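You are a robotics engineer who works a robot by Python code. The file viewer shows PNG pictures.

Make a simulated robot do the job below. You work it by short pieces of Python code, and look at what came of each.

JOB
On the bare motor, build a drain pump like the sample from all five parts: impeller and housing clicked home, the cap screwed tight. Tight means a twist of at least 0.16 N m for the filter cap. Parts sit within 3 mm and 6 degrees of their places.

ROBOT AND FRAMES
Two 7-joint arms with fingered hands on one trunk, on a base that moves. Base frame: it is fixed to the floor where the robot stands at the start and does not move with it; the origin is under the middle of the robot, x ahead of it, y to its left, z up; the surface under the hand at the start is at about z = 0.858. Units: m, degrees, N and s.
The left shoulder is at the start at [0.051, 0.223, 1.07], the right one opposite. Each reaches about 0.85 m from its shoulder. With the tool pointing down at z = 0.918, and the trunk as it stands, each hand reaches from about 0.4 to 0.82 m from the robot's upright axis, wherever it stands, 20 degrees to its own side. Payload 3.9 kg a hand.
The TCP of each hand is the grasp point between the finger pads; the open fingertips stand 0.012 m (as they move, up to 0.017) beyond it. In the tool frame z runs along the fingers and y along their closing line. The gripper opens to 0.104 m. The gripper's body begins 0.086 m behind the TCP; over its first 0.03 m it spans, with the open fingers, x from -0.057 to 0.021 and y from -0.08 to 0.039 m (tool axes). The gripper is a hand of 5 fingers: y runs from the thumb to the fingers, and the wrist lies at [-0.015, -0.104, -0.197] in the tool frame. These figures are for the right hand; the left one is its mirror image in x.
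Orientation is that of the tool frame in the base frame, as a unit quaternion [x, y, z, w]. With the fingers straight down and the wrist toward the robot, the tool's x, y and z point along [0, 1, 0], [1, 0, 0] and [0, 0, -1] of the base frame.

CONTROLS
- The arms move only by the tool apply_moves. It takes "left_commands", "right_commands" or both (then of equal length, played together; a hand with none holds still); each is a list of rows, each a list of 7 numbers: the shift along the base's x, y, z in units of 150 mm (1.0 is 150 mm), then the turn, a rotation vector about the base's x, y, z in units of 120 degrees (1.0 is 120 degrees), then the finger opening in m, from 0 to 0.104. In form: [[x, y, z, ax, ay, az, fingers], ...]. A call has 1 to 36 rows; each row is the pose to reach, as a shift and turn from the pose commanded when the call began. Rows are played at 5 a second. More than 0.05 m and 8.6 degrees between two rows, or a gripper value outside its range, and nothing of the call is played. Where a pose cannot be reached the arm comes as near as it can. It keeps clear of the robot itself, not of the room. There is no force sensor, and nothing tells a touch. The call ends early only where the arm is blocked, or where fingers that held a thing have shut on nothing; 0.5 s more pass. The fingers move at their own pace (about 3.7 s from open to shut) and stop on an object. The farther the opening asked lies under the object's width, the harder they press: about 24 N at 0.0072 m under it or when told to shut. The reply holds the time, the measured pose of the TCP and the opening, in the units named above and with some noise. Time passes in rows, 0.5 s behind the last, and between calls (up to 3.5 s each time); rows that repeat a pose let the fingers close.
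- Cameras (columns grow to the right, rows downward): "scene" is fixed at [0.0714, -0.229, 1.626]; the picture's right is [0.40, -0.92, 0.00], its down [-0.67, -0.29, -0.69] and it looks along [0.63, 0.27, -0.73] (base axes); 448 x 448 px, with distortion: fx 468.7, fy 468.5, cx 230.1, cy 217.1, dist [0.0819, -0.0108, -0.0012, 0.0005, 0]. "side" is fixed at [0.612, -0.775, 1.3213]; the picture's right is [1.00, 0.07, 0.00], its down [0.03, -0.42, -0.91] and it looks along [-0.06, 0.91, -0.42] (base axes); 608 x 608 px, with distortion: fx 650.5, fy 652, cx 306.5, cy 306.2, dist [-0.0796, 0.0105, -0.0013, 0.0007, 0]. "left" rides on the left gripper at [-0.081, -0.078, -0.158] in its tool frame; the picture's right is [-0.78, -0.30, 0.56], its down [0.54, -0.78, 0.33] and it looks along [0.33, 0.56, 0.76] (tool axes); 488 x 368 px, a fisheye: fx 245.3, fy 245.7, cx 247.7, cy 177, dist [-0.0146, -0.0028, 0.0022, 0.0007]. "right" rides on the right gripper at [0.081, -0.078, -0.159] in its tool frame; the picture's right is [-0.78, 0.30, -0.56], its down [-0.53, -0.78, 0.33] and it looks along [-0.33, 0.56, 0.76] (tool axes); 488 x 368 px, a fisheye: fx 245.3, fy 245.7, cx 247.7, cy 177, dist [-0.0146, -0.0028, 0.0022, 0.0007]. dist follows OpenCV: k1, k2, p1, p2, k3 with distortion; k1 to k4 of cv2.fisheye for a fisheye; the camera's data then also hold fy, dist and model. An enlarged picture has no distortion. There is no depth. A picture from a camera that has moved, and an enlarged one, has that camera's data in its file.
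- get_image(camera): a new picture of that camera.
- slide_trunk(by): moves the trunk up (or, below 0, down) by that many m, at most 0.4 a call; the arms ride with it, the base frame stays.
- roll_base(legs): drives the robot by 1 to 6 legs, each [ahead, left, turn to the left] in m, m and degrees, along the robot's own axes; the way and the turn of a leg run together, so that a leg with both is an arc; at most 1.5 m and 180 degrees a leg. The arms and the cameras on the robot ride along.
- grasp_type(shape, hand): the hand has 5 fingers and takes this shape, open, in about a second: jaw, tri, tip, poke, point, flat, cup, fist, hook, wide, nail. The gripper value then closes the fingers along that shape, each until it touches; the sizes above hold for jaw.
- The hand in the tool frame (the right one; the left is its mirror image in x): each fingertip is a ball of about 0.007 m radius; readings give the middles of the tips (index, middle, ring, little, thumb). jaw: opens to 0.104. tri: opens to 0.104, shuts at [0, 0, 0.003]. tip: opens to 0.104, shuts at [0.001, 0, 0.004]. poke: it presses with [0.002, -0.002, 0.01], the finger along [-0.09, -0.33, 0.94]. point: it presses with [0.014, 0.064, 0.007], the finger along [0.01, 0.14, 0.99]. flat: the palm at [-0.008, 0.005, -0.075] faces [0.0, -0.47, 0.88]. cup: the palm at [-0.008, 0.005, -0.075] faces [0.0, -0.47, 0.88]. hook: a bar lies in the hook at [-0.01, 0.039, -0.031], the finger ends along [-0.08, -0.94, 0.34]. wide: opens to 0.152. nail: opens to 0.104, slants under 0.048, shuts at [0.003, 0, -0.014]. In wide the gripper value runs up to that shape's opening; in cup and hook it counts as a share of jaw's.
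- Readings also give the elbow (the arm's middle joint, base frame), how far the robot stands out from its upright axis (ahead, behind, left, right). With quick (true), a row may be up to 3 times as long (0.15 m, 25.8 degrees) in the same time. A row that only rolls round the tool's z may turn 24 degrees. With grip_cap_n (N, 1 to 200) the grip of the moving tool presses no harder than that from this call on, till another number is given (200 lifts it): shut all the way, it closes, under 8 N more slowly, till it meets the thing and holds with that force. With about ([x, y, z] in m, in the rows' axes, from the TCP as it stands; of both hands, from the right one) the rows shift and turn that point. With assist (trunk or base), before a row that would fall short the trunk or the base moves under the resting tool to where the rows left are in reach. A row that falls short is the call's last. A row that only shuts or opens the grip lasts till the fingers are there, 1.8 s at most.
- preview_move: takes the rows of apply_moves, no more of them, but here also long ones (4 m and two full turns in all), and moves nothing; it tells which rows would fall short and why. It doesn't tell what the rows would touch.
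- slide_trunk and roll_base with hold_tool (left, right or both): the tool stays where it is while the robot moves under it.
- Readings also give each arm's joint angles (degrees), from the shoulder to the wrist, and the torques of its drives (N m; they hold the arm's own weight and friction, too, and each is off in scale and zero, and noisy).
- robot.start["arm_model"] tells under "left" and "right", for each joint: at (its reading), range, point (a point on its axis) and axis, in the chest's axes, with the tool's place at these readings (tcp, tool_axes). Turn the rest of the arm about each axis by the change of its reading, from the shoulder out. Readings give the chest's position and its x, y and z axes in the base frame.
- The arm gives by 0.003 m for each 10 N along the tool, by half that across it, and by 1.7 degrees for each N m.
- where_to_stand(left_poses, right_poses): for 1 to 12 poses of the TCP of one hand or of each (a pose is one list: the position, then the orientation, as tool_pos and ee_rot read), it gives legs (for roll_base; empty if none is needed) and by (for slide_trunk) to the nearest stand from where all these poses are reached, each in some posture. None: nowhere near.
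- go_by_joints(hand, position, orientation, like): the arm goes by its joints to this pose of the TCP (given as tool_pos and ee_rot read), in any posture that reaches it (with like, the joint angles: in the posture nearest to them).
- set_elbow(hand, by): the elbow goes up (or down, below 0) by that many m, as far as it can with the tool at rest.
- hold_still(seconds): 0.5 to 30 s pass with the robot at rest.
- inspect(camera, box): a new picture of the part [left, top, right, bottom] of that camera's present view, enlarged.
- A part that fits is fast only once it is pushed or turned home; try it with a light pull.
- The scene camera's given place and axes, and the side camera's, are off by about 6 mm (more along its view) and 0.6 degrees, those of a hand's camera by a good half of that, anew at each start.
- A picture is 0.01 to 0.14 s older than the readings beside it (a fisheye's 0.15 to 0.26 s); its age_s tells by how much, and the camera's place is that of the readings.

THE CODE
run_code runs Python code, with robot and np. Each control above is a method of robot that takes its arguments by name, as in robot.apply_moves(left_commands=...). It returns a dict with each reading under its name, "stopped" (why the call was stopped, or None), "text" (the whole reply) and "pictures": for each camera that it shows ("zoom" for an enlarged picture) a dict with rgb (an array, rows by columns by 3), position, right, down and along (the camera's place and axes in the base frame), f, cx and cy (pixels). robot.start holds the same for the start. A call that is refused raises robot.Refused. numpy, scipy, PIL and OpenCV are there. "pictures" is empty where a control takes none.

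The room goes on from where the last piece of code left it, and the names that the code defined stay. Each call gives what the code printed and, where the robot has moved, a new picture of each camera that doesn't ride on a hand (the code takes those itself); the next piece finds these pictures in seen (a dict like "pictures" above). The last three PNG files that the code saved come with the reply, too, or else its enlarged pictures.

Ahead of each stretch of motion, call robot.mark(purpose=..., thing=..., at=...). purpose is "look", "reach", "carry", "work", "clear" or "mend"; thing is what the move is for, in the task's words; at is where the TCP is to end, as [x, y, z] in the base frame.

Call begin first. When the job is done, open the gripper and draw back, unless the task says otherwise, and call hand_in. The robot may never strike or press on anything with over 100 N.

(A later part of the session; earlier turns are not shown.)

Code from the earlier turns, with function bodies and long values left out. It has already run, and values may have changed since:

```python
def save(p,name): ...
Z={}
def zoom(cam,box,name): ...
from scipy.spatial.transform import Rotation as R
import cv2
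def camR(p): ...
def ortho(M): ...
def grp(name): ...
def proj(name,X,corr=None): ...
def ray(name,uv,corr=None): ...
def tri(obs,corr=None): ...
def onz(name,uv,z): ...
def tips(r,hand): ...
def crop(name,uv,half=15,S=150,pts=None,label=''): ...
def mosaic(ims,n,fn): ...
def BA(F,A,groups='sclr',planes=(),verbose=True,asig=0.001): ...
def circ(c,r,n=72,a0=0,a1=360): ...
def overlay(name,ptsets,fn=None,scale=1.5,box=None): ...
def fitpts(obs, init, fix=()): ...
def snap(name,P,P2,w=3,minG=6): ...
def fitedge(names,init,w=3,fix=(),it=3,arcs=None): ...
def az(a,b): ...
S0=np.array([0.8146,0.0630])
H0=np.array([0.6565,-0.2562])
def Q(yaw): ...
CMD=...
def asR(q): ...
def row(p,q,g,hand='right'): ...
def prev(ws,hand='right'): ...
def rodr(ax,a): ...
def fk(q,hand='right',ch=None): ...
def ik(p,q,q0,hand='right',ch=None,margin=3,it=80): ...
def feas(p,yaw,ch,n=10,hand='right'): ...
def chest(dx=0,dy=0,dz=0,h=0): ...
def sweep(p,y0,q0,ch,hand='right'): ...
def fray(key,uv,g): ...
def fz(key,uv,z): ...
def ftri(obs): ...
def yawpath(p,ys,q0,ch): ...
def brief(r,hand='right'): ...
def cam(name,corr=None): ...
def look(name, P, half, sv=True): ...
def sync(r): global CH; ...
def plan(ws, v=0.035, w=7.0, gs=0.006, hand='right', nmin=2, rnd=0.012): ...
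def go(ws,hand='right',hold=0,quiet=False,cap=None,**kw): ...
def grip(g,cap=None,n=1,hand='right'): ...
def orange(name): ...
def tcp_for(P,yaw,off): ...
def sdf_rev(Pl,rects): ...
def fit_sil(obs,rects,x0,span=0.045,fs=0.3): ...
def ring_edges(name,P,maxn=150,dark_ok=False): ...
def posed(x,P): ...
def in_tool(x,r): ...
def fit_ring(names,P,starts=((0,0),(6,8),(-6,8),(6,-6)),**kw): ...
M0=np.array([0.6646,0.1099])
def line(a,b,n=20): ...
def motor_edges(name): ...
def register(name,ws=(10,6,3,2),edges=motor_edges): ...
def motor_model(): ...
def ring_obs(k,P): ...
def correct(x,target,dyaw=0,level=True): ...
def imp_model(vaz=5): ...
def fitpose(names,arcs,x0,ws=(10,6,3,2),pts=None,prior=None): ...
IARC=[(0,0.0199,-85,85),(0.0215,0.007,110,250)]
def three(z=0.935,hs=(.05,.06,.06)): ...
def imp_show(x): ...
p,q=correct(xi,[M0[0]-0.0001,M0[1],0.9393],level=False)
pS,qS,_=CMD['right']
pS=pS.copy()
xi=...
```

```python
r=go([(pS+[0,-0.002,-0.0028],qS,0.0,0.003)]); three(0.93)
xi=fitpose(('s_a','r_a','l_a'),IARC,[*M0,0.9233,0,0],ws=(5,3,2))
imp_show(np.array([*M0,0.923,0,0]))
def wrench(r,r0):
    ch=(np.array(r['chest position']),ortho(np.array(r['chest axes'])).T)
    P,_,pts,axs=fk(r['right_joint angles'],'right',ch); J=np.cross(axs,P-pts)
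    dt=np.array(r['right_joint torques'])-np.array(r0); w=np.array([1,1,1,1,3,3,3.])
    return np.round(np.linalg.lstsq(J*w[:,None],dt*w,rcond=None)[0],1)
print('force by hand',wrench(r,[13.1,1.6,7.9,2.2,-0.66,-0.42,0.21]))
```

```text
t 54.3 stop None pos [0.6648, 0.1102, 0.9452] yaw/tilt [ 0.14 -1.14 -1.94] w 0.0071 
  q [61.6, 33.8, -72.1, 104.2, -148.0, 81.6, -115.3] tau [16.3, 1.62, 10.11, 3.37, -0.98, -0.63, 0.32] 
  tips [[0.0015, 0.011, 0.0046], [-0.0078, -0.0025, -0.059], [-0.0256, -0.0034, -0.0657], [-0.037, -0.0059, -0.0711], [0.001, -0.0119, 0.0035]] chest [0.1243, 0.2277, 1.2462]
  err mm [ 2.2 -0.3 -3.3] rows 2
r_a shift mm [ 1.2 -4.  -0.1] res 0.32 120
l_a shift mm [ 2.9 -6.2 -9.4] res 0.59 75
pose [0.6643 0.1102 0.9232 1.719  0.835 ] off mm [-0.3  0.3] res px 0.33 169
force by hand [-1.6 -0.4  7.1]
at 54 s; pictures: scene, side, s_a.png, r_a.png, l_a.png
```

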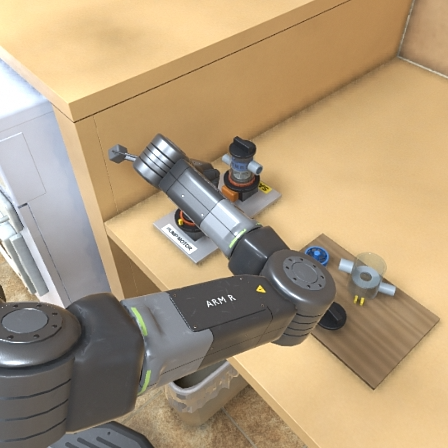

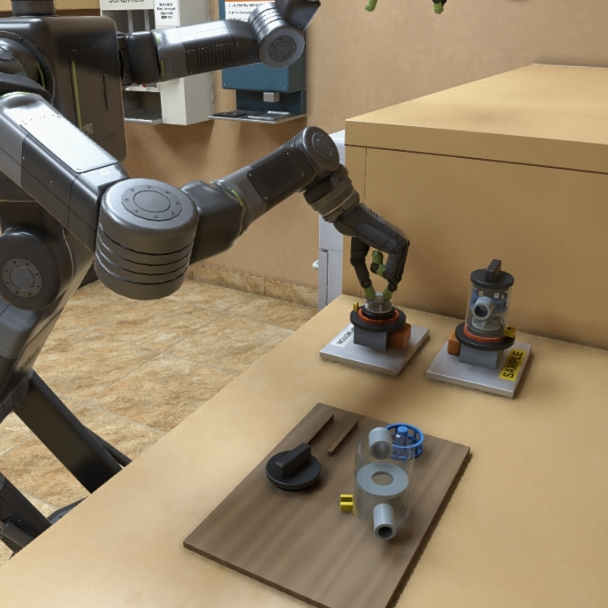

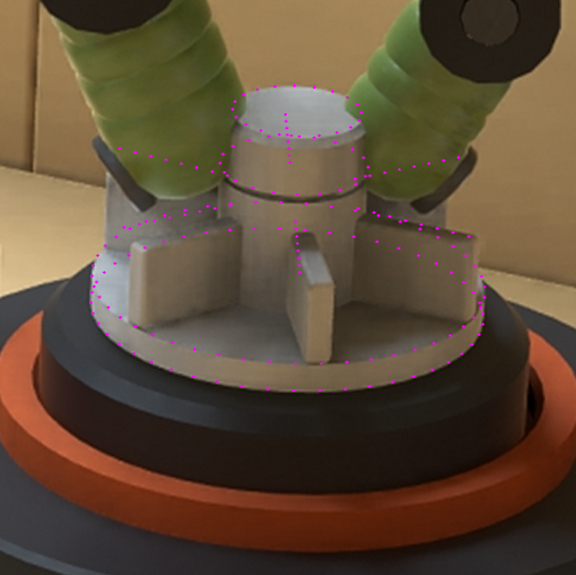

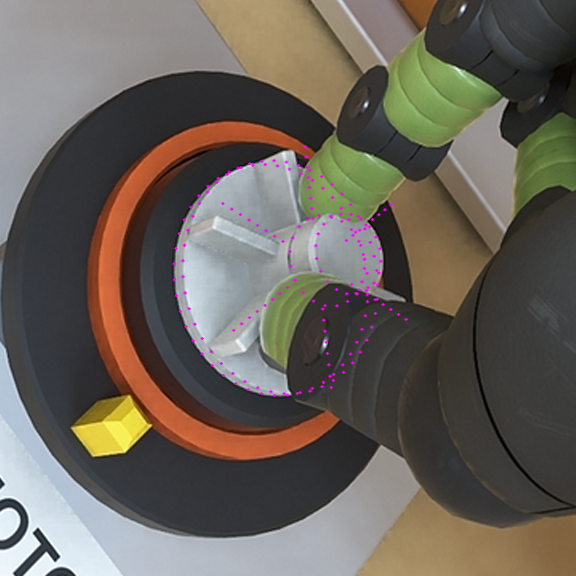

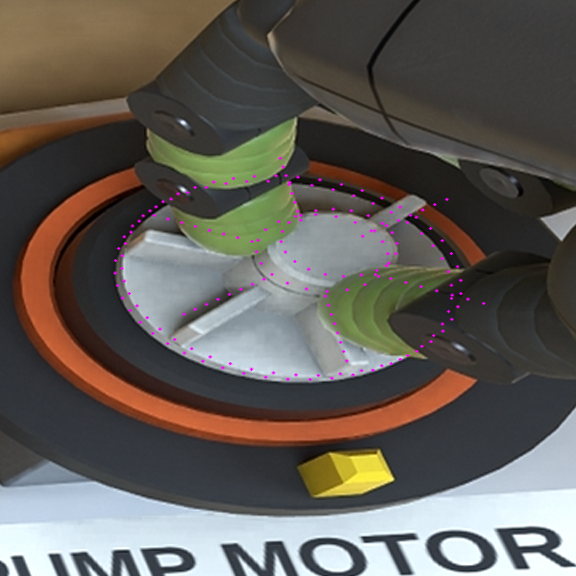

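```python
robot.mark(purpose='clear',thing='impeller',at=[0.66,0.085,0.995])
p0,q0,_=CMD['right']
r=go([(p0+[0,0,-0.002],q0,0.018),(p0+[0,0,-0.001],q0,0.028),(p0+[0,0,0.025],q0,0.036,0.012),([0.66,0.085,0.995],0,0.045,0.02)],quiet=True,gs=0.005,cap=200)
robot.mark(purpose='reach',thing='housing',at=[0.6575,-0.256,0.9315])
r=robot.grasp_type(shape='tri',hand='right'); CMD['right'][2]=r['right_grip_width']
pH=tcp_for([*H0,0],10,[0,-0.0008,0])[:2]
r=go([([pH[0],pH[1]+0.02,0.995],10,0.08),([*pH,0.98],10,0.078,0.02),([*pH,0.962],10,0.078,0.012)])
look('s_b',[*M0,0.925],0.05); look('s_a',[*H0,0.925],0.07,False); look('r_a',[*H0,0.91],0.07,False)
def hous_model(az=180):
    P=[circ([0,0,0],.0293),circ([0,0,.0755],.0293),circ([0,0,.0375],.0256),circ([0,0,.0375],.0108,30)]
    return np.vstack(P)
for k in('s_a','r_a'): overlay(k,[hous_model()+[*H0,0.866],tips(r,'right')],k+'.png',1.5)
```

```text
t 63.4 stop None pos [0.6597, -0.2234, 0.9942] yaw/tilt [ 9.24  0.   -0.  ] w 0.0797 
  q [106.8, 73.1, -120.3, 89.6, -90.2, 38.8, -172.0] tau [9.91, -3.61, 9.04, -0.34, 0.07, -0.7, 0.24] 
  tips [[0.0076, 0.0467, 0.0037], [-0.0089, 0.0466, 0.0049], [-0.0252, -0.0064, -0.0543], [-0.0359, -0.007, -0.0613], [0.0004, -0.0479, 0.0039]] chest [0.1216, 0.2252, 1.244]
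  err mm [ 2.4 32.7 32.2] rows 14
at 63 s; pictures: scene, side, s_b.png, s_a.png, r_a.png
```

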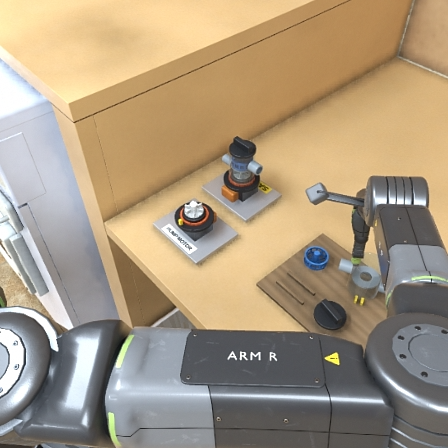

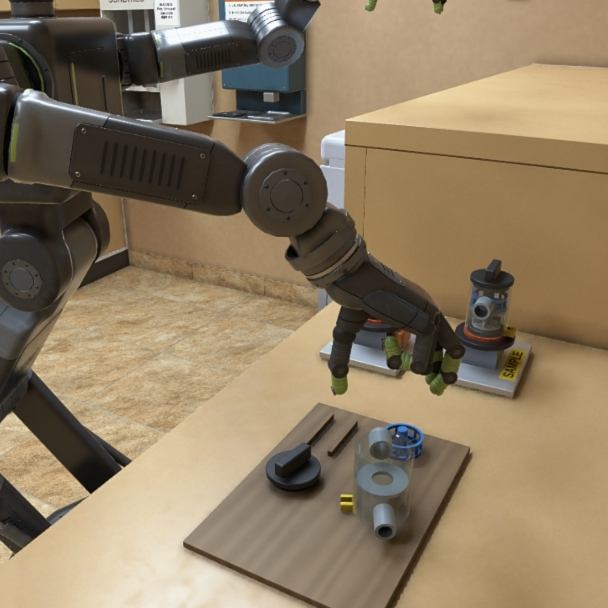

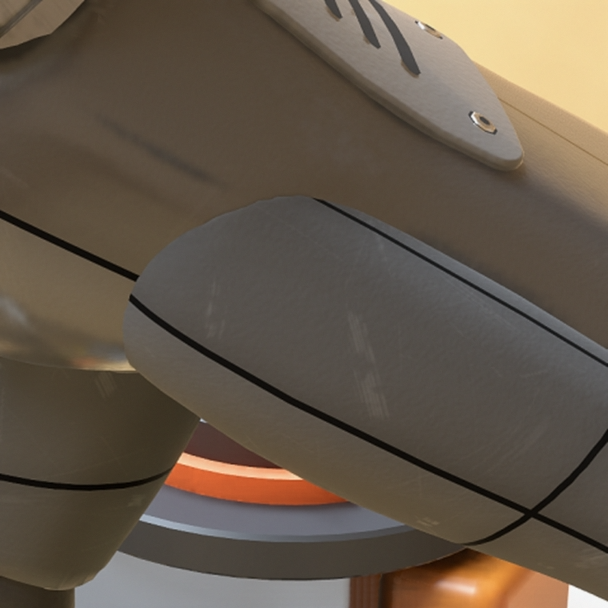

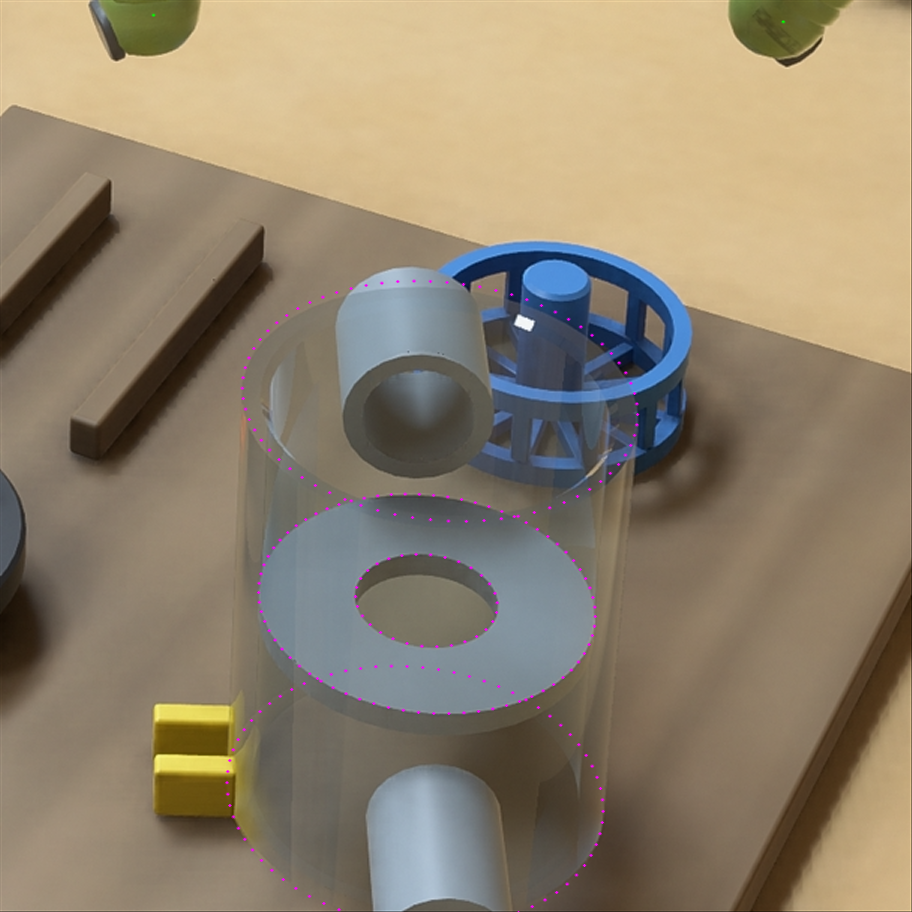

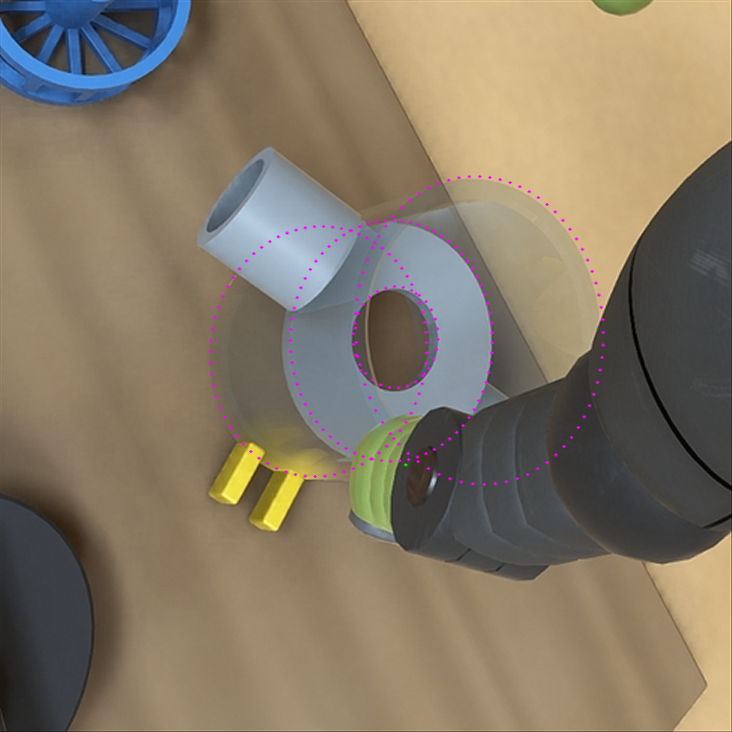

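```python
print(r['text'].split('chest axes')[1])
CMD['right']=[np.array(r['right_tool_pos']),R.from_quat(r['right_ee_rot']),0.08]
_go=go
def go(ws,hand='right',hold=0,quiet=False,cap=None,**kw):
    pv=robot.preview_move(**{hand+'_commands':plan(ws,hand=hand,**kw)})['text']
    assert pv.startswith('every row'),pv
    r=_go(ws,hand,hold,quiet,cap,**kw)
    tail=r['text'].split('chest axes')[1].split('\n',1)[1:]
    if tail and not r['stopped']: print('NOTE',tail)
    return r
yH=-12; pH=tcp_for([*H0,0],yH,[0,-0.0008,0])[:2]
print(prev([([*pH,0.975],yH,.08),([*pH,0.93],yH,.08),([*pH,1.02],yH,.08),([*M0,1.02],yH-24,.08),([*M0,0.975],yH-24,.08)])['text'])
```

```text
: [[1.0, -0.0054, -0.0065], [0.0054, 1.0, 0.0011], [0.0065, -0.0012, 1.0]]
every row is in reach
right fingertips at the last pose, as now bent (base frame): [[0.706, 0.091, 0.97], [0.696, 0.077, 0.97], [0.643, 0.096, 1.029], [0.636, 0.088, 1.036], [0.625, 0.14, 0.971]]
at 63 s; pictures: scene, side
```

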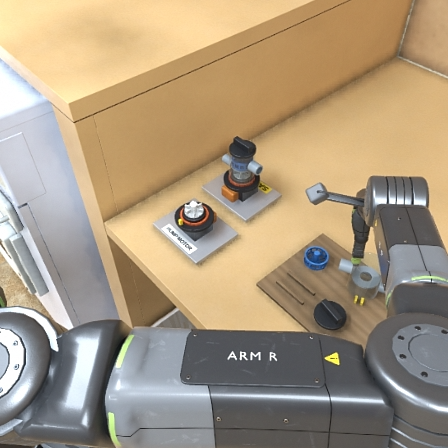

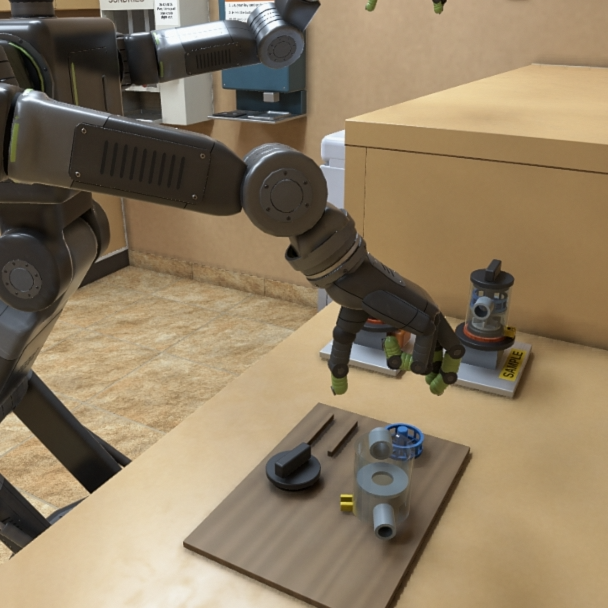

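```python
print([ (k,v) for k,v in r.items() if k not in robot.start.keys()])
def cmd_check(r):
    t=np.array(robot.preview_move(right_commands=[[0,0,0,0,0,0,float(CMD['right'][2])]])['right fingertips at the last pose, as now bent (base frame)'])
    return (t-CMD['right'][1].apply(r['right_fingertips'])).mean(0)
c=cmd_check(r); print(c,CMD['right'][0])
yH=-8; pH=tcp_for([*H0,0],yH,[0,-0.0008,0])[:2]
r=go([([*pH,0.975],yH,0.078,0.02),([*pH,0.958],yH,0.078,0.012)])
e=np.array(r['right_tool_pos'])-CMD['right'][0]
assert np.linalg.norm(e)<0.004
CMD['right'][0]=CMD['right'][0]+0.6*e
r=go([([*pH,0.932],yH,0.076,0.012)])
r=grip(0.0,cap=18,n=1)
look('s_a',[*H0,0.915],0.07,False); look('r_a',[*H0,0.91],0.07,False)
for k in('s_a','r_a'): overlay(k,[hous_model()+[*H0,0.866],tips(r,'right')],k+'.png',1.3)
```

```text
[('right hand out of reach, approached as far as the arm can', 'row 11 (row 11: joint 7 at its end (1 is at the shoulder); short by 0.023 m and 1.0 degrees)'), ("right joints allow a turn about the tool's z of", [170.0, 0.0])]
[ 0.65829104 -0.22138923  0.99358   ] [ 0.6597 -0.2234  0.9942]
t 65.0 stop None pos [0.658, -0.2544, 0.9574] yaw/tilt [-8.03  0.17 -0.15] w 0.0788 
  q [103.0, 72.7, -122.5, 89.2, -108.1, 37.1, -143.8] tau [9.4, -1.59, 8.33, -0.85, -0.04, -0.75, 0.14] 
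  tips [[0.0089, 0.0468, 0.004], [-0.0089, 0.0466, 0.0049], [-0.0252, -0.0064, -0.0543], [-0.0359, -0.007, -0.0613], [-0.0009, -0.0468, 0.0025]] chest [0.1215, 0.2251, 1.244]
  err mm [ 0.7  1.9 -0.6] rows 6
t 66.1 stop None pos [0.6561, -0.2571, 0.9319] yaw/tilt [-8.03  0.17 -0.15] w 0.0776 
  q [99.5, 71.8, -123.0, 88.0, -110.4, 33.5, -141.4] tau [9.71, -1.83, 8.56, -1.07, -0.09, -0.68, 0.13] 
  tips [[0.0077, 0.0449, 0.0047], [-0.0089, 0.0466, 0.0049], [-0.0252, -0.0064, -0.0543], [-0.0359, -0.007, -0.0613], [-0.0009, -0.0468, 0.0025]] chest [0.1218, 0.2251, 1.244]
  err mm [-1.2 -0.8 -0.1] rows 4
t 68.1 stop None pos [0.6563, -0.257, 0.932] yaw/tilt [-8.03  0.17 -0.15] w 0.0499 
  q [99.5, 71.8, -123.0, 87.9, -110.4, 33.5, -141.4] tau [10.11, -1.8, 8.76, -0.81, -0.07, -0.61, 0.17] 
  tips [[0.0084, 0.0323, 0.0038], [-0.009, 0.0333, 0.0025], [-0.024, -0.0073, -0.0612], [-0.036, -0.0074, -0.0659], [0.0, -0.0333, 0.0029]] chest [0.1217, 0.2251, 1.244]
at 68 s; pictures: scene, side, s_a.png, r_a.png
```

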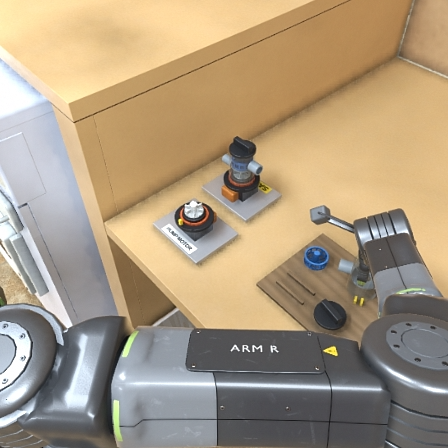

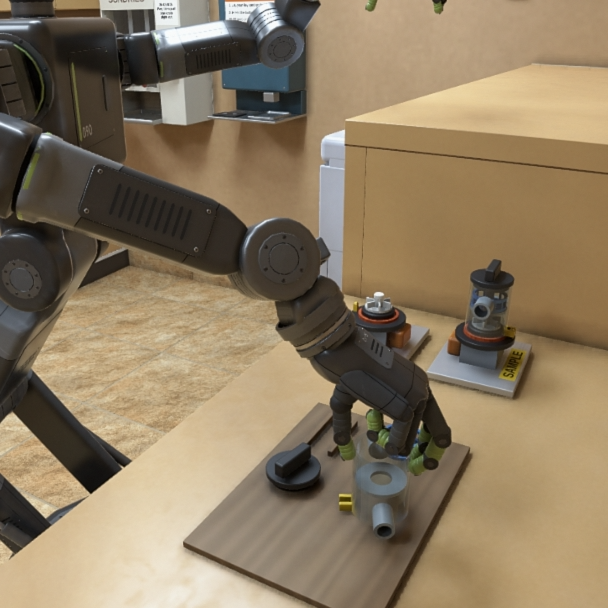

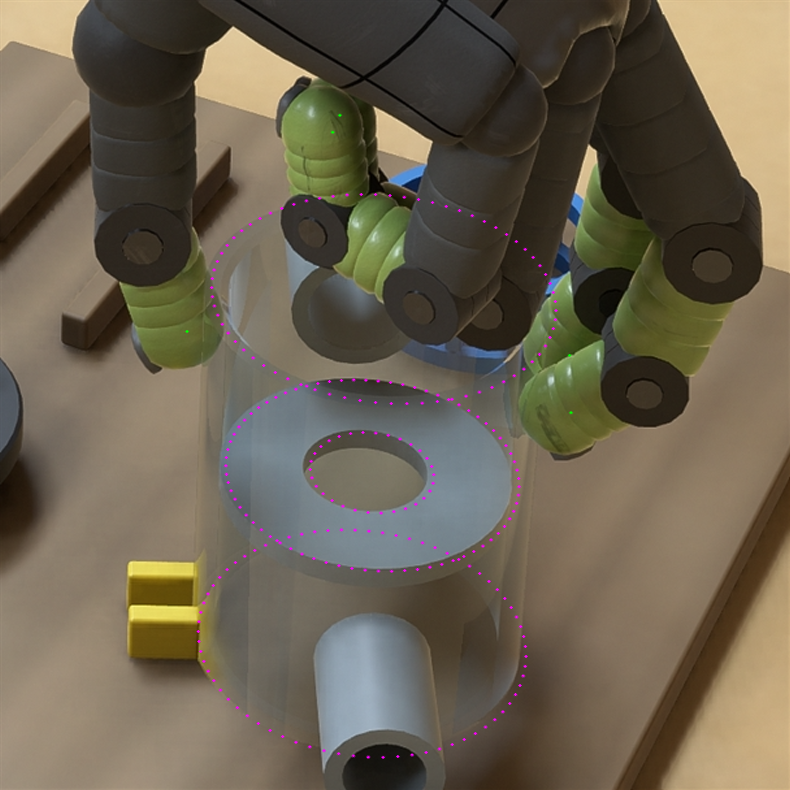

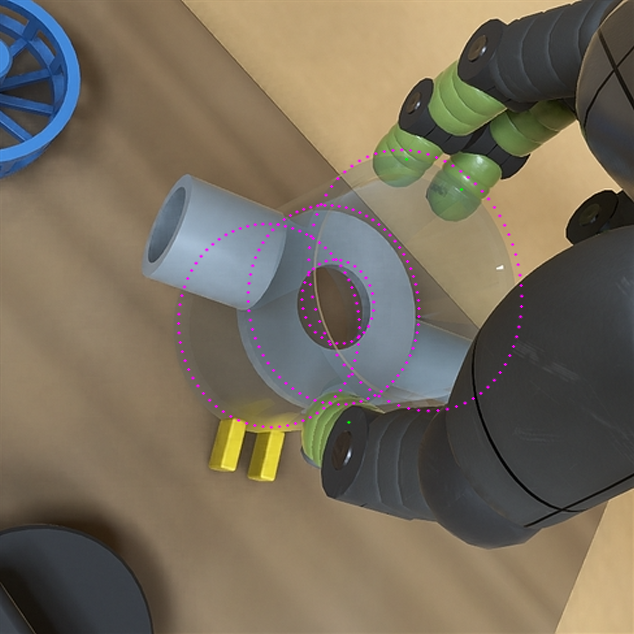

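```python
robot.mark(purpose='carry',thing='housing',at=[0.666,0.109,0.98])
r=go([([*pH,0.947],yH,0.0,0.005),([*pH,0.968],yH,0.0,0.012)])
look('s_a',[*H0,0.945],0.07,False); look('r_a',[*H0,0.946],0.07,False)
HARC=[(.0375,.0256,-180,180),(.0375,.0108,-180,180),(.0755,.0293,90,270),(0,.0293,-80,80)]
xh=fitpose(('s_a','r_a'),HARC,[H0[0]-0.001,H0[1],0.902,0,0],ws=(8,5,3,2),prior=1)
for k in('s_a','r_a'): overlay(k,[posed(xh,hous_model()),tips(r,'right')],k+'.png',1.3)
```

```text
t 69.7 stop None pos [0.6551, -0.2554, 0.9686] yaw/tilt [-8.03  0.01 -0.16] w 0.0502 
  q [103.5, 73.8, -120.6, 90.0, -107.6, 39.2, -145.0] tau [10.13, -2.73, 9.03, -0.8, -0.06, -0.74, 0.13] 
  tips [[0.0084, 0.0323, 0.0038], [-0.009, 0.0333, 0.0025], [-0.0257, -0.0058, -0.0646], [-0.0372, -0.0051, -0.0693], [0.0, -0.0333, 0.0029]] chest [0.1216, 0.2251, 1.244]
  err mm [-2.2  0.9  0.6] rows 6
pose [ 0.6553 -0.255   0.9021  0.4175 -0.2889] off mm [  -9.3 -364.9] res px 0.5 218
at 70 s; pictures: scene, side, s_a.png, r_a.png
```

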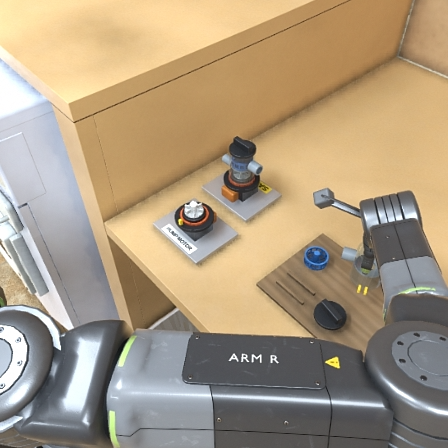

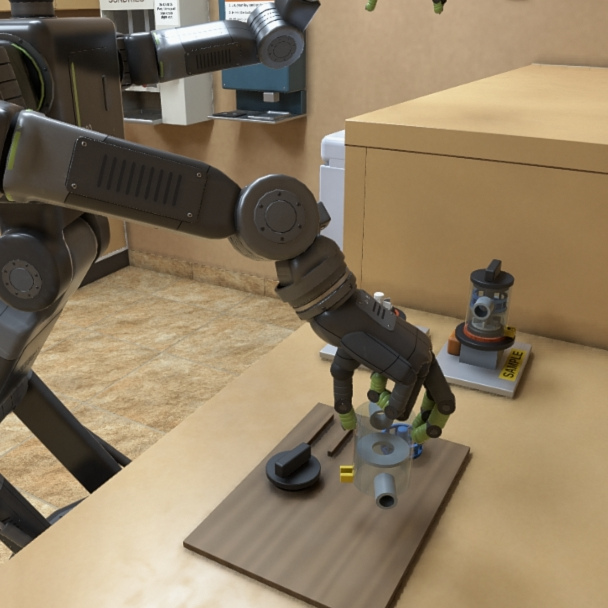

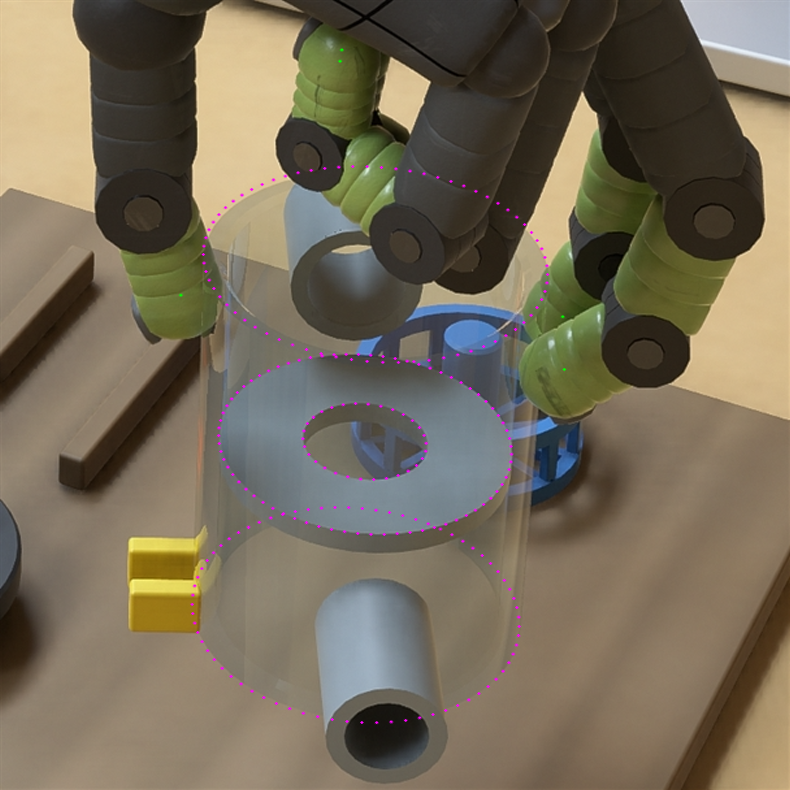

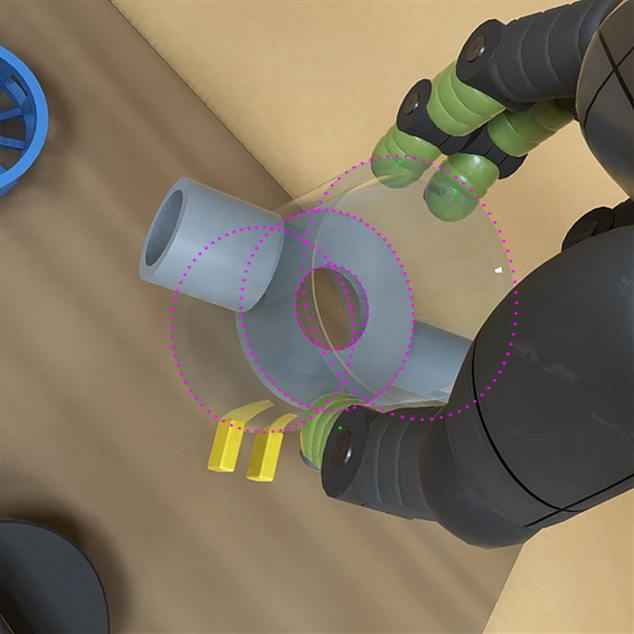

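```python
p0,q0,_=CMD['right']; offH=q0.inv().apply(xh[:3]-p0); y2=yH-24.5
T_=lambda P: tcp_for(P,y2,offH)
r=go([(p0+[0,0.025,0.025],yH-1,0.0,0.02),(T_([M0[0]-0.003,M0[1]-0.06,0.964]),y2,0.0,0.03),(T_([*M0,0.962]),y2,0.0,0.018),(T_([*M0,0.941]),y2,0.0,0.008)])
def three(z=0.935,hs=(.05,.06,.06),ks=('s_a','r_a','l_a')):
    for k,h in zip(ks,hs):
        look(k,[*M0,z],h,False)
        if k=='l_a': Z[k]['position']=Z[k]['position']+[.0011,-.0023,-.0011]
        if k[0] in 'rl': register(k)
three(0.95,(.07,.075,.075,.07),('s_a','r_a','l_a','c_a'))
xh=np.array([*M0,0.941,0,0])
overlay('s_a',[posed(xh,hous_model()),motor_model()],'o1.png',1.4);overlay('r_a',[posed(xh,hous_model()),motor_model()],'o2.png',1.8)
mosaic([cv2.resize(Z[k]['rgb'],(480,480)) for k in('l_a','c_a')],2,'o3.png')
```

```text
t 74.5 stop None pos [0.6646, 0.1084, 1.0066] yaw/tilt [-32.51  -0.12  -0.46] w 0.0492 
  q [101.4, 24.3, -112.0, 100.2, -118.7, 84.0, -67.2] tau [15.0, 0.93, 7.73, -1.09, -0.72, 0.22, 0.16] 
  tips [[0.0082, 0.0335, 0.0038], [-0.009, 0.0333, 0.0025], [-0.0243, -0.0045, -0.0648], [-0.0372, -0.0051, -0.0693], [0.002, -0.0348, 0.0027]] chest [0.1242, 0.2281, 1.2468]
  err mm [-1.2  0.5 -0.3] rows 19
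r_a shift mm [-0.3  0.7 -1.4] res 0.18 91
l_a shift mm [-0.4  0.7  0.8] res 0.23 91
at 75 s; pictures: scene, side, o1.png, o2.png, o3.png
```

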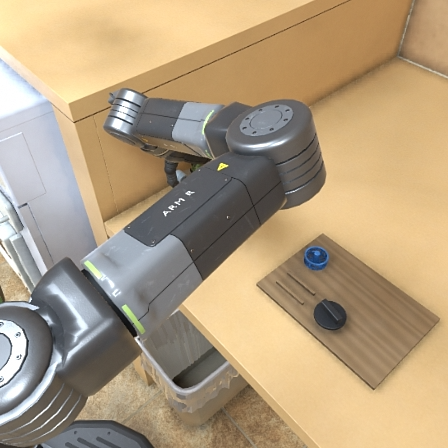

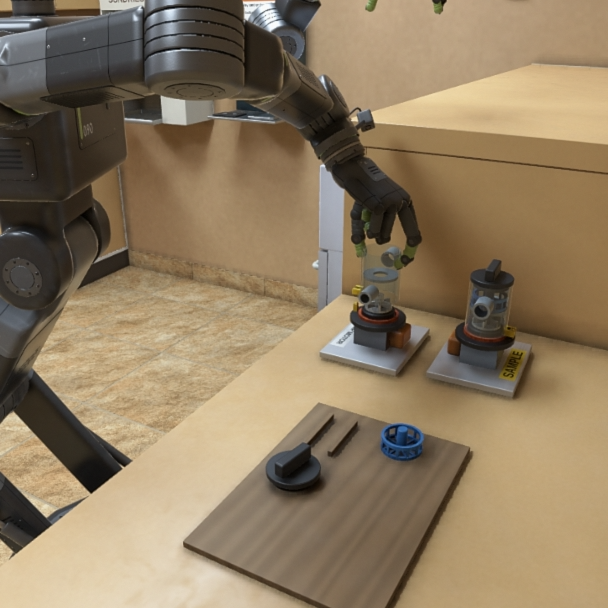

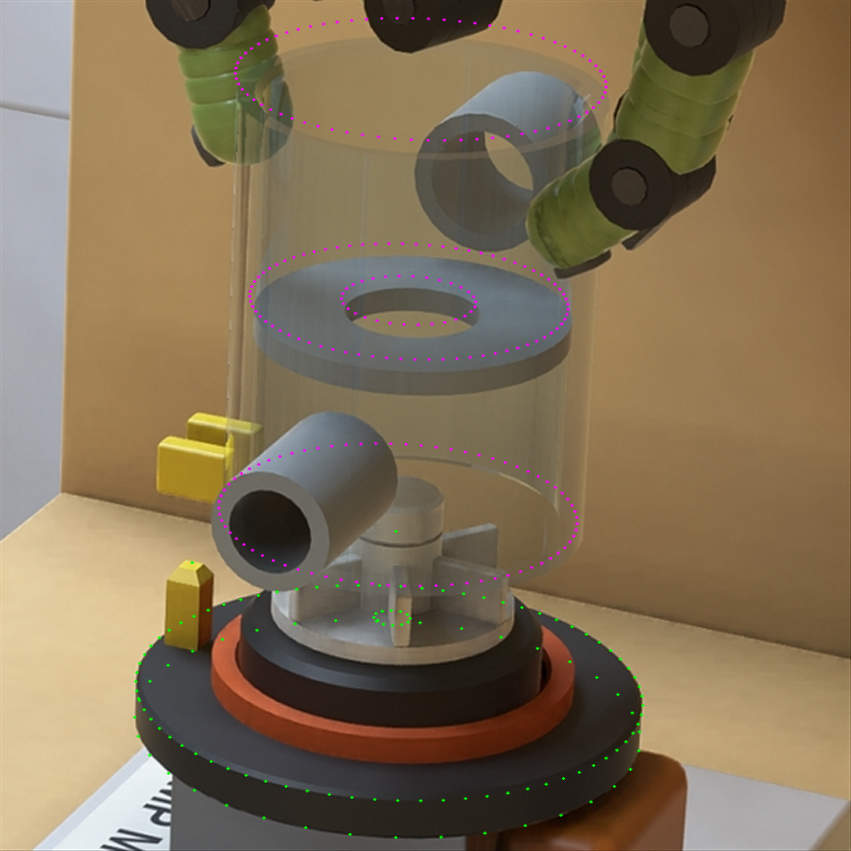

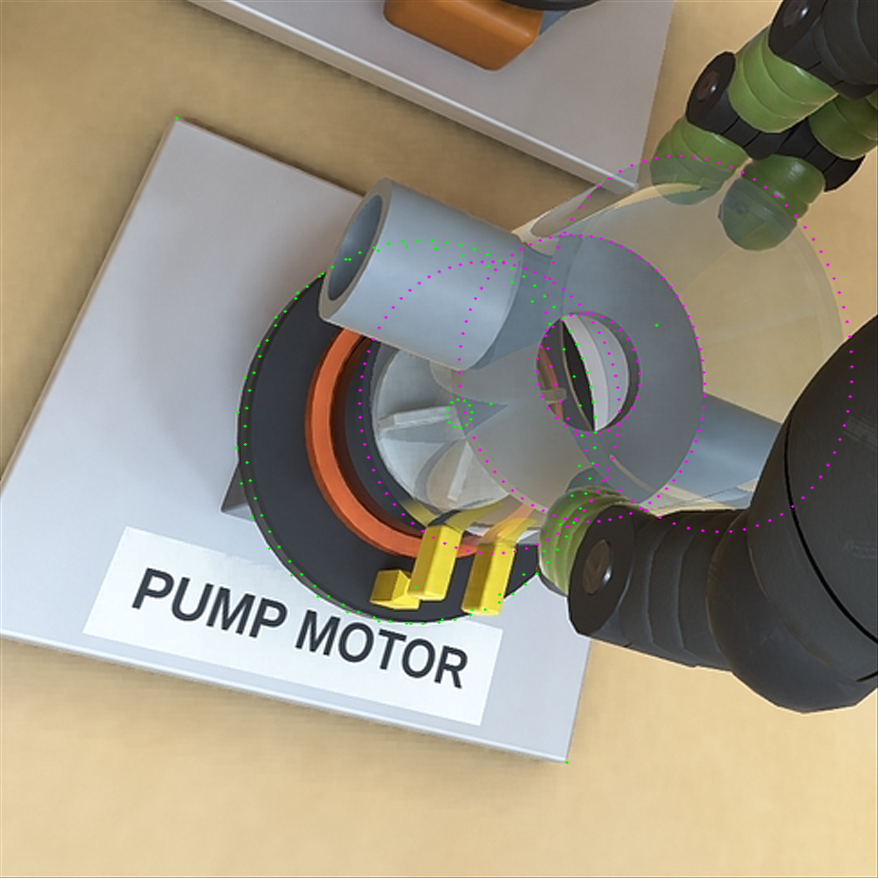

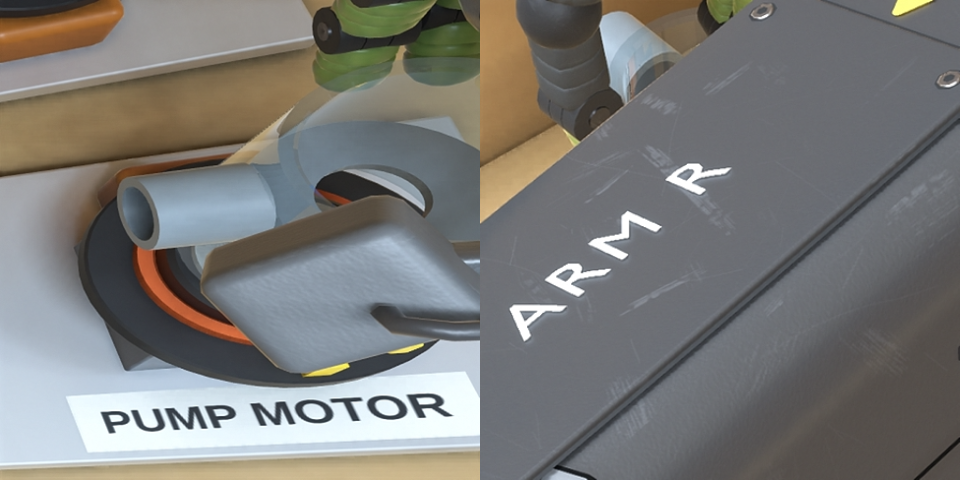

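```python
Lc,e=tri({'s_a':np.array([412,313])/1.4,'r_a':np.array([589,372])/1.8}); print(Lc,e)
xh=fitpose(('s_a','r_a','l_a'),HARC,[Lc[0]+0.0003,Lc[1]+0.001,Lc[2]-0.0375,1.5,-0.5],ws=(6,4,3,2),prior=3)
fa=[]
for a,b in[((164,441),(487,608)),((194,416),(428,592))]:
    P,e=tri({'s_a':np.array(a)/1.4,'r_a':np.array(b)/1.8}); l=R.from_rotvec([xh[3],xh[4],0],degrees=True).inv().apply(P-xh[:3]); fa.append(l); print(np.round(l,4),e)
m=(fa[0]+fa[1])/2; faz=np.degrees(np.arctan2(m[1],m[0])); print('fork az',faz,np.hypot(*m[:2]),np.linalg.norm(fa[0]-fa[1]))
def fork(az_):
    u=np.array([np.cos(np.radians(az_)),np.sin(np.radians(az_)),0]); v=np.array([-u[1],u[0],0]); P=[]
    for s in(-.008,-.004,.004,.008): P.append(np.linspace(u*.0293,u*.041,8)+v*s+[0,0,.0105])
    a=np.radians(np.arange(0,360,15))[:,None]
    P.append(-v*.053+[0,0,.0545]+.0115*(np.cos(a)*u+np.sin(a)*np.array([0,0,1])))
    P.append(v*.055+[0,0,.0225]+.009*(np.cos(a)*u+np.sin(a)*np.array([0,0,1])))
    return np.vstack(P)
overlay('s_a',[posed(xh,hous_model()),posed(xh,fork(faz))],'o1.png',1.4);overlay('r_a',[posed(xh,hous_model()),posed(xh,fork(faz))],'o2.png',1.8)
```

```text
[0.66503072 0.10878118 0.9766183 ] [np.float64(0.2), np.float64(0.2)]
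pose [ 0.6655  0.1088  0.9393 -0.1598 -0.3979] off mm [ 0.9 -1.1] res px 0.42 268
[-0.039   0.0117  0.0092] [np.float64(0.2), np.float64(0.2)]
[-0.0341  0.0229  0.0091] [np.float64(0.2), np.float64(0.2)]
fork az 154.66962657955045 0.04042836222340041 0.012294212710063675
at 75 s; pictures: o1.png, o2.png
```

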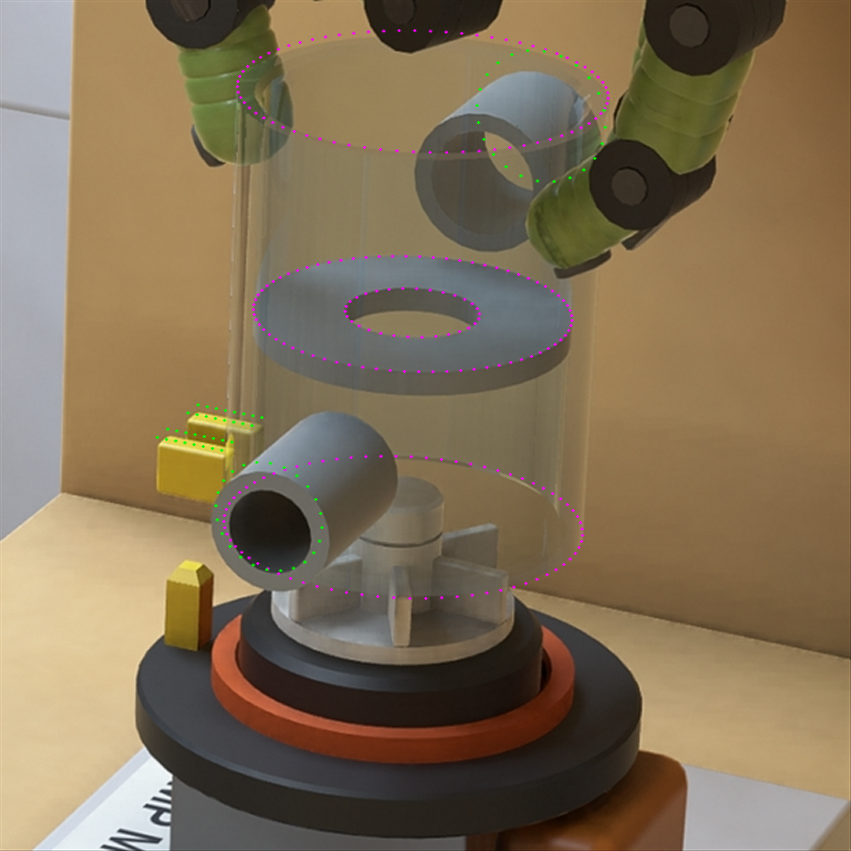

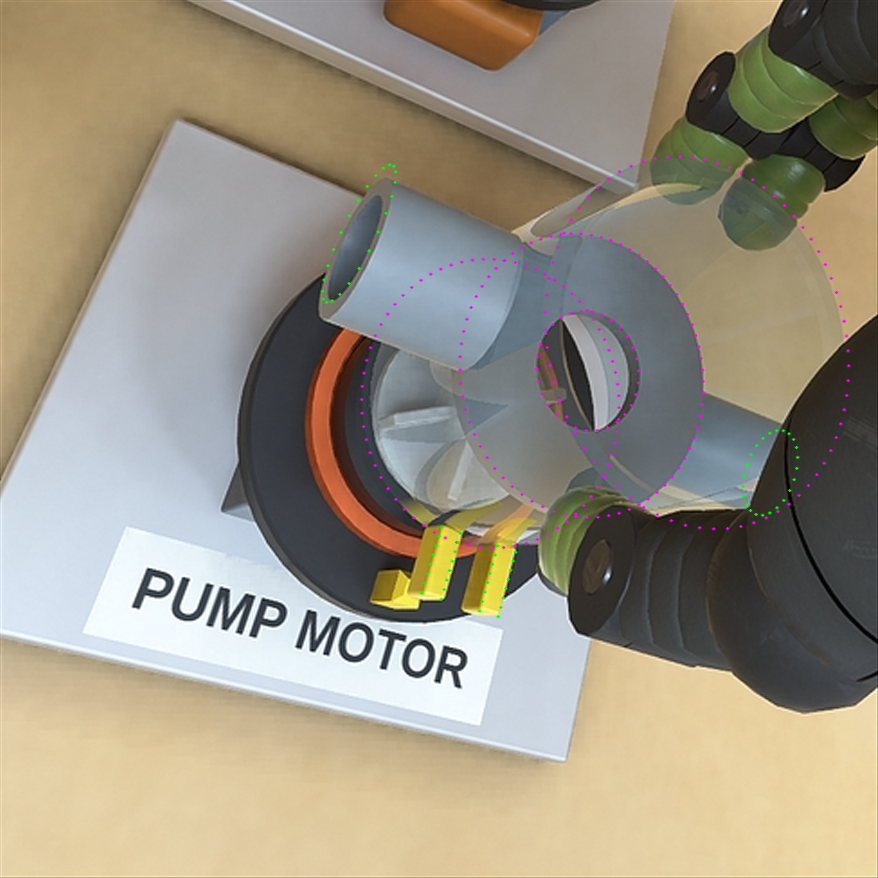

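```python
xh[3]=0.2
p,q=correct(xh,[*M0,0.9275],dyaw=1.2)
r=go([(p,q,0.0,0.004)]); tau0=r['right_joint torques']
def hfit(z):
    three(0.945,(.065,.075,.075)); x=fitpose(('s_a','r_a','l_a'),HARC,[*M0,z,0,0],ws=(7,4,3,2),prior=2)
    overlay('s_a',[posed(x,hous_model()),posed(x,fork(156))],'o1.png',1.3);overlay('r_a',[posed(x,hous_model()),posed(x,fork(156))],'o2.png',1.6); return x
xh=hfit(0.9275)
if np.linalg.norm(xh[:2]-M0)<0.0015:
    p,q=correct(xh,[*M0,0.926],level=False)
    r=go([(p,q,0.0,0.002),(p+[0,0,-0.008],q,0.0,0.0025)]); xh=hfit(0.918); print('force',wrench(r,tau0))
```

```text
t 76.0 stop None pos [0.664, 0.109, 0.9946] yaw/tilt [-31.43   0.23  -0.52] w 0.0488 
  q [100.3, 24.1, -112.6, 100.1, -119.9, 83.0, -67.2] tau [14.92, 0.29, 8.03, -1.29, -0.75, 0.22, 0.09] 
  tips [[0.0075, 0.0321, 0.0041], [-0.0085, 0.0322, 0.0019], [-0.0243, -0.0045, -0.0648], [-0.0372, -0.0051, -0.0693], [0.0008, -0.0339, 0.0032]] chest [0.1242, 0.2282, 1.2468]
  err mm [-1.4 -0.3 -0.5] rows 5
r_a shift mm [-0.2 -0.8  0.1] res 0.23 104
l_a shift mm [-0.4  0.3  0.3] res 0.21 82
pose [ 0.6637  0.1091  0.9285 -0.49   -0.5353] off mm [-0.9 -0.8] res px 0.61 263
t 77.3 stop None pos [0.6644, 0.1106, 0.9861] yaw/tilt [-31.43   0.13  -0.47] w 0.0487 
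  q [99.4, 23.8, -113.1, 99.7, -120.8, 82.5, -66.5] tau [14.0, 0.37, 7.25, -1.29, -0.29, 0.38, 0.07] 
  tips [[0.0075, 0.0321, 0.0041], [-0.0075, 0.0335, 0.0041], [-0.0243, -0.0045, -0.0648], [-0.0372, -0.0051, -0.0693], [-0.0005, -0.0336, 0.0035]] chest [0.1241, 0.2283, 1.2468]
  err mm [-1.9  0.5  1.5] rows 6
r_a shift mm [-0.3  0.2 -0.1] res 0.2 94
l_a shift mm [-0.1 -0.  -0.5] res 0.24 82
pose [ 0.665   0.1109  0.9199  0.7239 -0.4406] off mm [0.4 1. ] res px 0.62 268
force [-1.3 -0.8 -1.4]
at 77 s; pictures: scene, side, o1.png, o2.png
```

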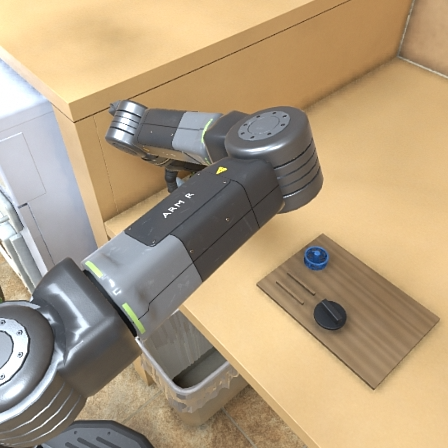

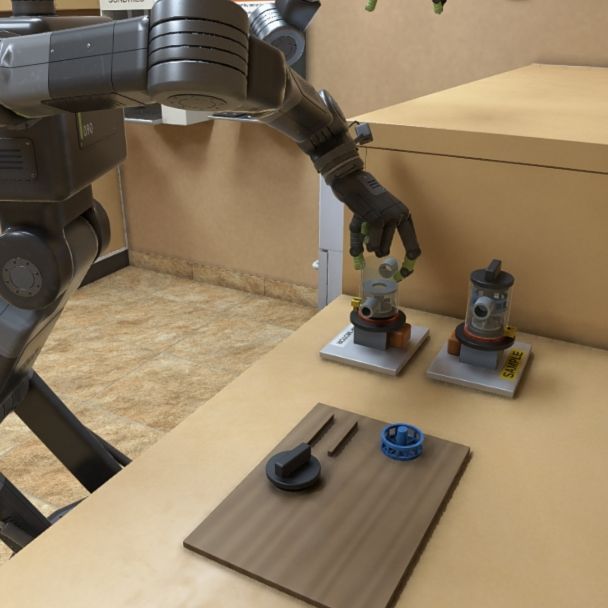

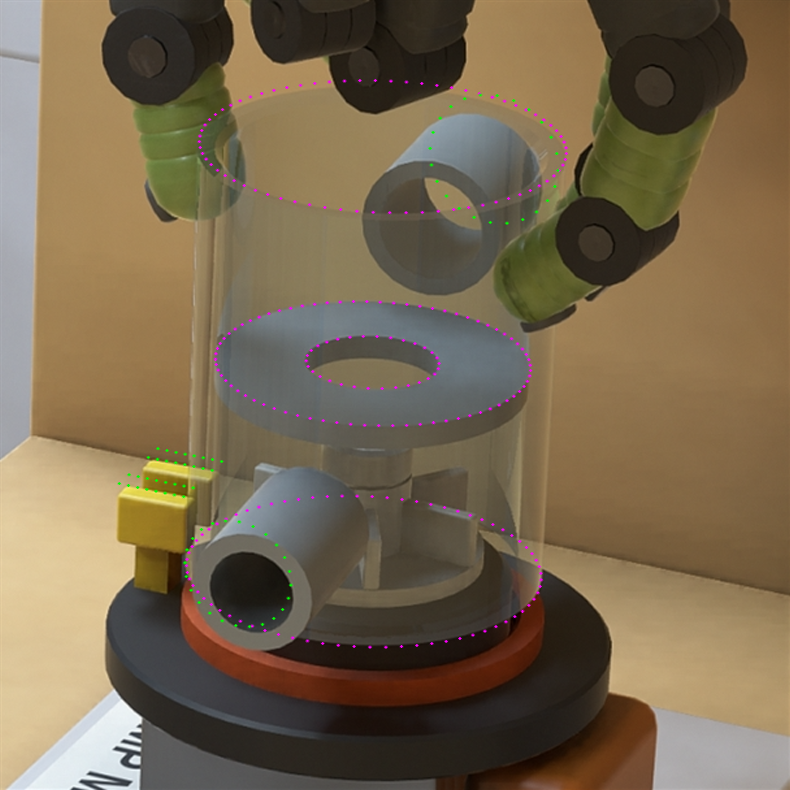

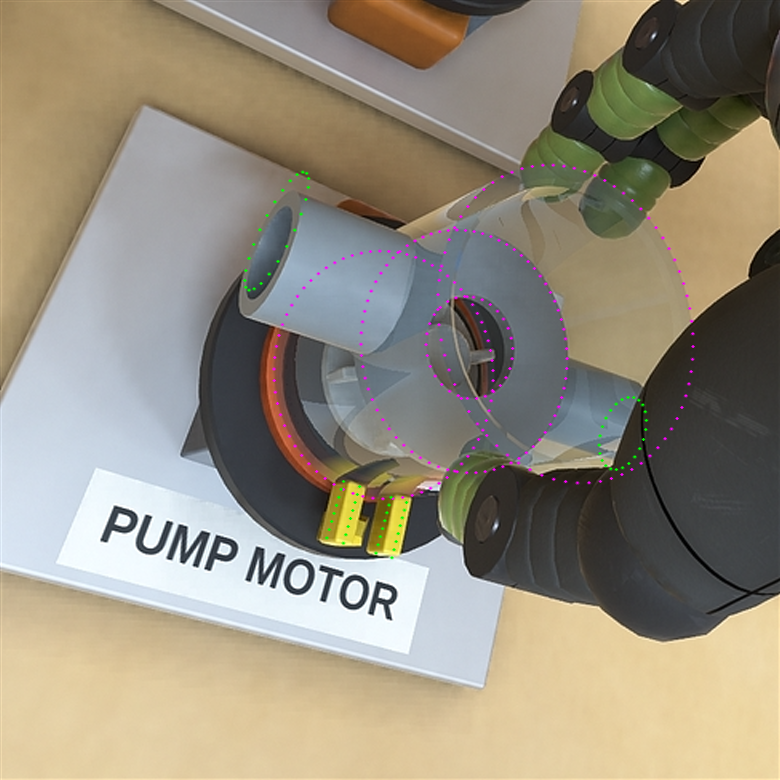

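```python
pS,qS,_=CMD['right']; pS=pS+[-0.0002,-0.0007,0]   # housing bottom near 0.919 here
robot.mark(purpose='work',thing='housing',at=[float(pS[0]),float(pS[1]),float(pS[2]-0.006)])
r=go([(pS+[0,0,-0.001],qS,0.0,0.001),(pS+[0,0,-0.010],qS,0.0,0.002)],cap=24); xh=hfit(0.916); print('force',wrench(r,tau0))
look('s_smp',[*S0,0.945],0.065,False)
xs=fitpose(('s_smp',),HARC[:1],[*S0,0.914,0,0],ws=(3,2),prior=0.1)
overlay('s_smp',[posed(np.array([*S0,0.914,0,0]),hous_model()),circ([*S0,0.909],0.042),posed(np.array([*S0,0.914,0,0]),fork(-23))],'o3.png',1.3);
```

```text
t 78.8 stop None pos [0.6648, 0.1105, 0.9811] yaw/tilt [-31.69  -0.18  -0.56] w 0.0474 
  q [98.6, 23.5, -113.3, 99.2, -121.6, 82.1, -66.2] tau [8.83, 0.77, 4.56, -0.45, 0.38, -0.28, 0.02] 
  tips [[0.0075, 0.0321, 0.0041], [-0.0075, 0.0335, 0.0041], [-0.0243, -0.0045, -0.0648], [-0.0372, -0.0051, -0.0693], [0.0005, -0.0327, 0.0027]] chest [0.1214, 0.2283, 1.2467]
  err mm [-1.3  1.1  6.5] rows 7
r_a shift mm [ 0.3 -0.2 -0.3] res 0.23 91
l_a shift mm [ 0.1  0.2 -2.1] res 0.25 74
pose [0.6649 0.1107 0.9146 0.0337 0.0027] off mm [0.3 0.8] res px 0.44 273
force [  0.6  -0.  -12.4]
pose [ 8.151e-01  6.440e-02  9.134e-01 -5.000e-04  2.160e-02] off mm [150.5 -45.5] res px 0.24 25
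at 79 s; pictures: scene, side, o1.png, o2.png, o3.png
```

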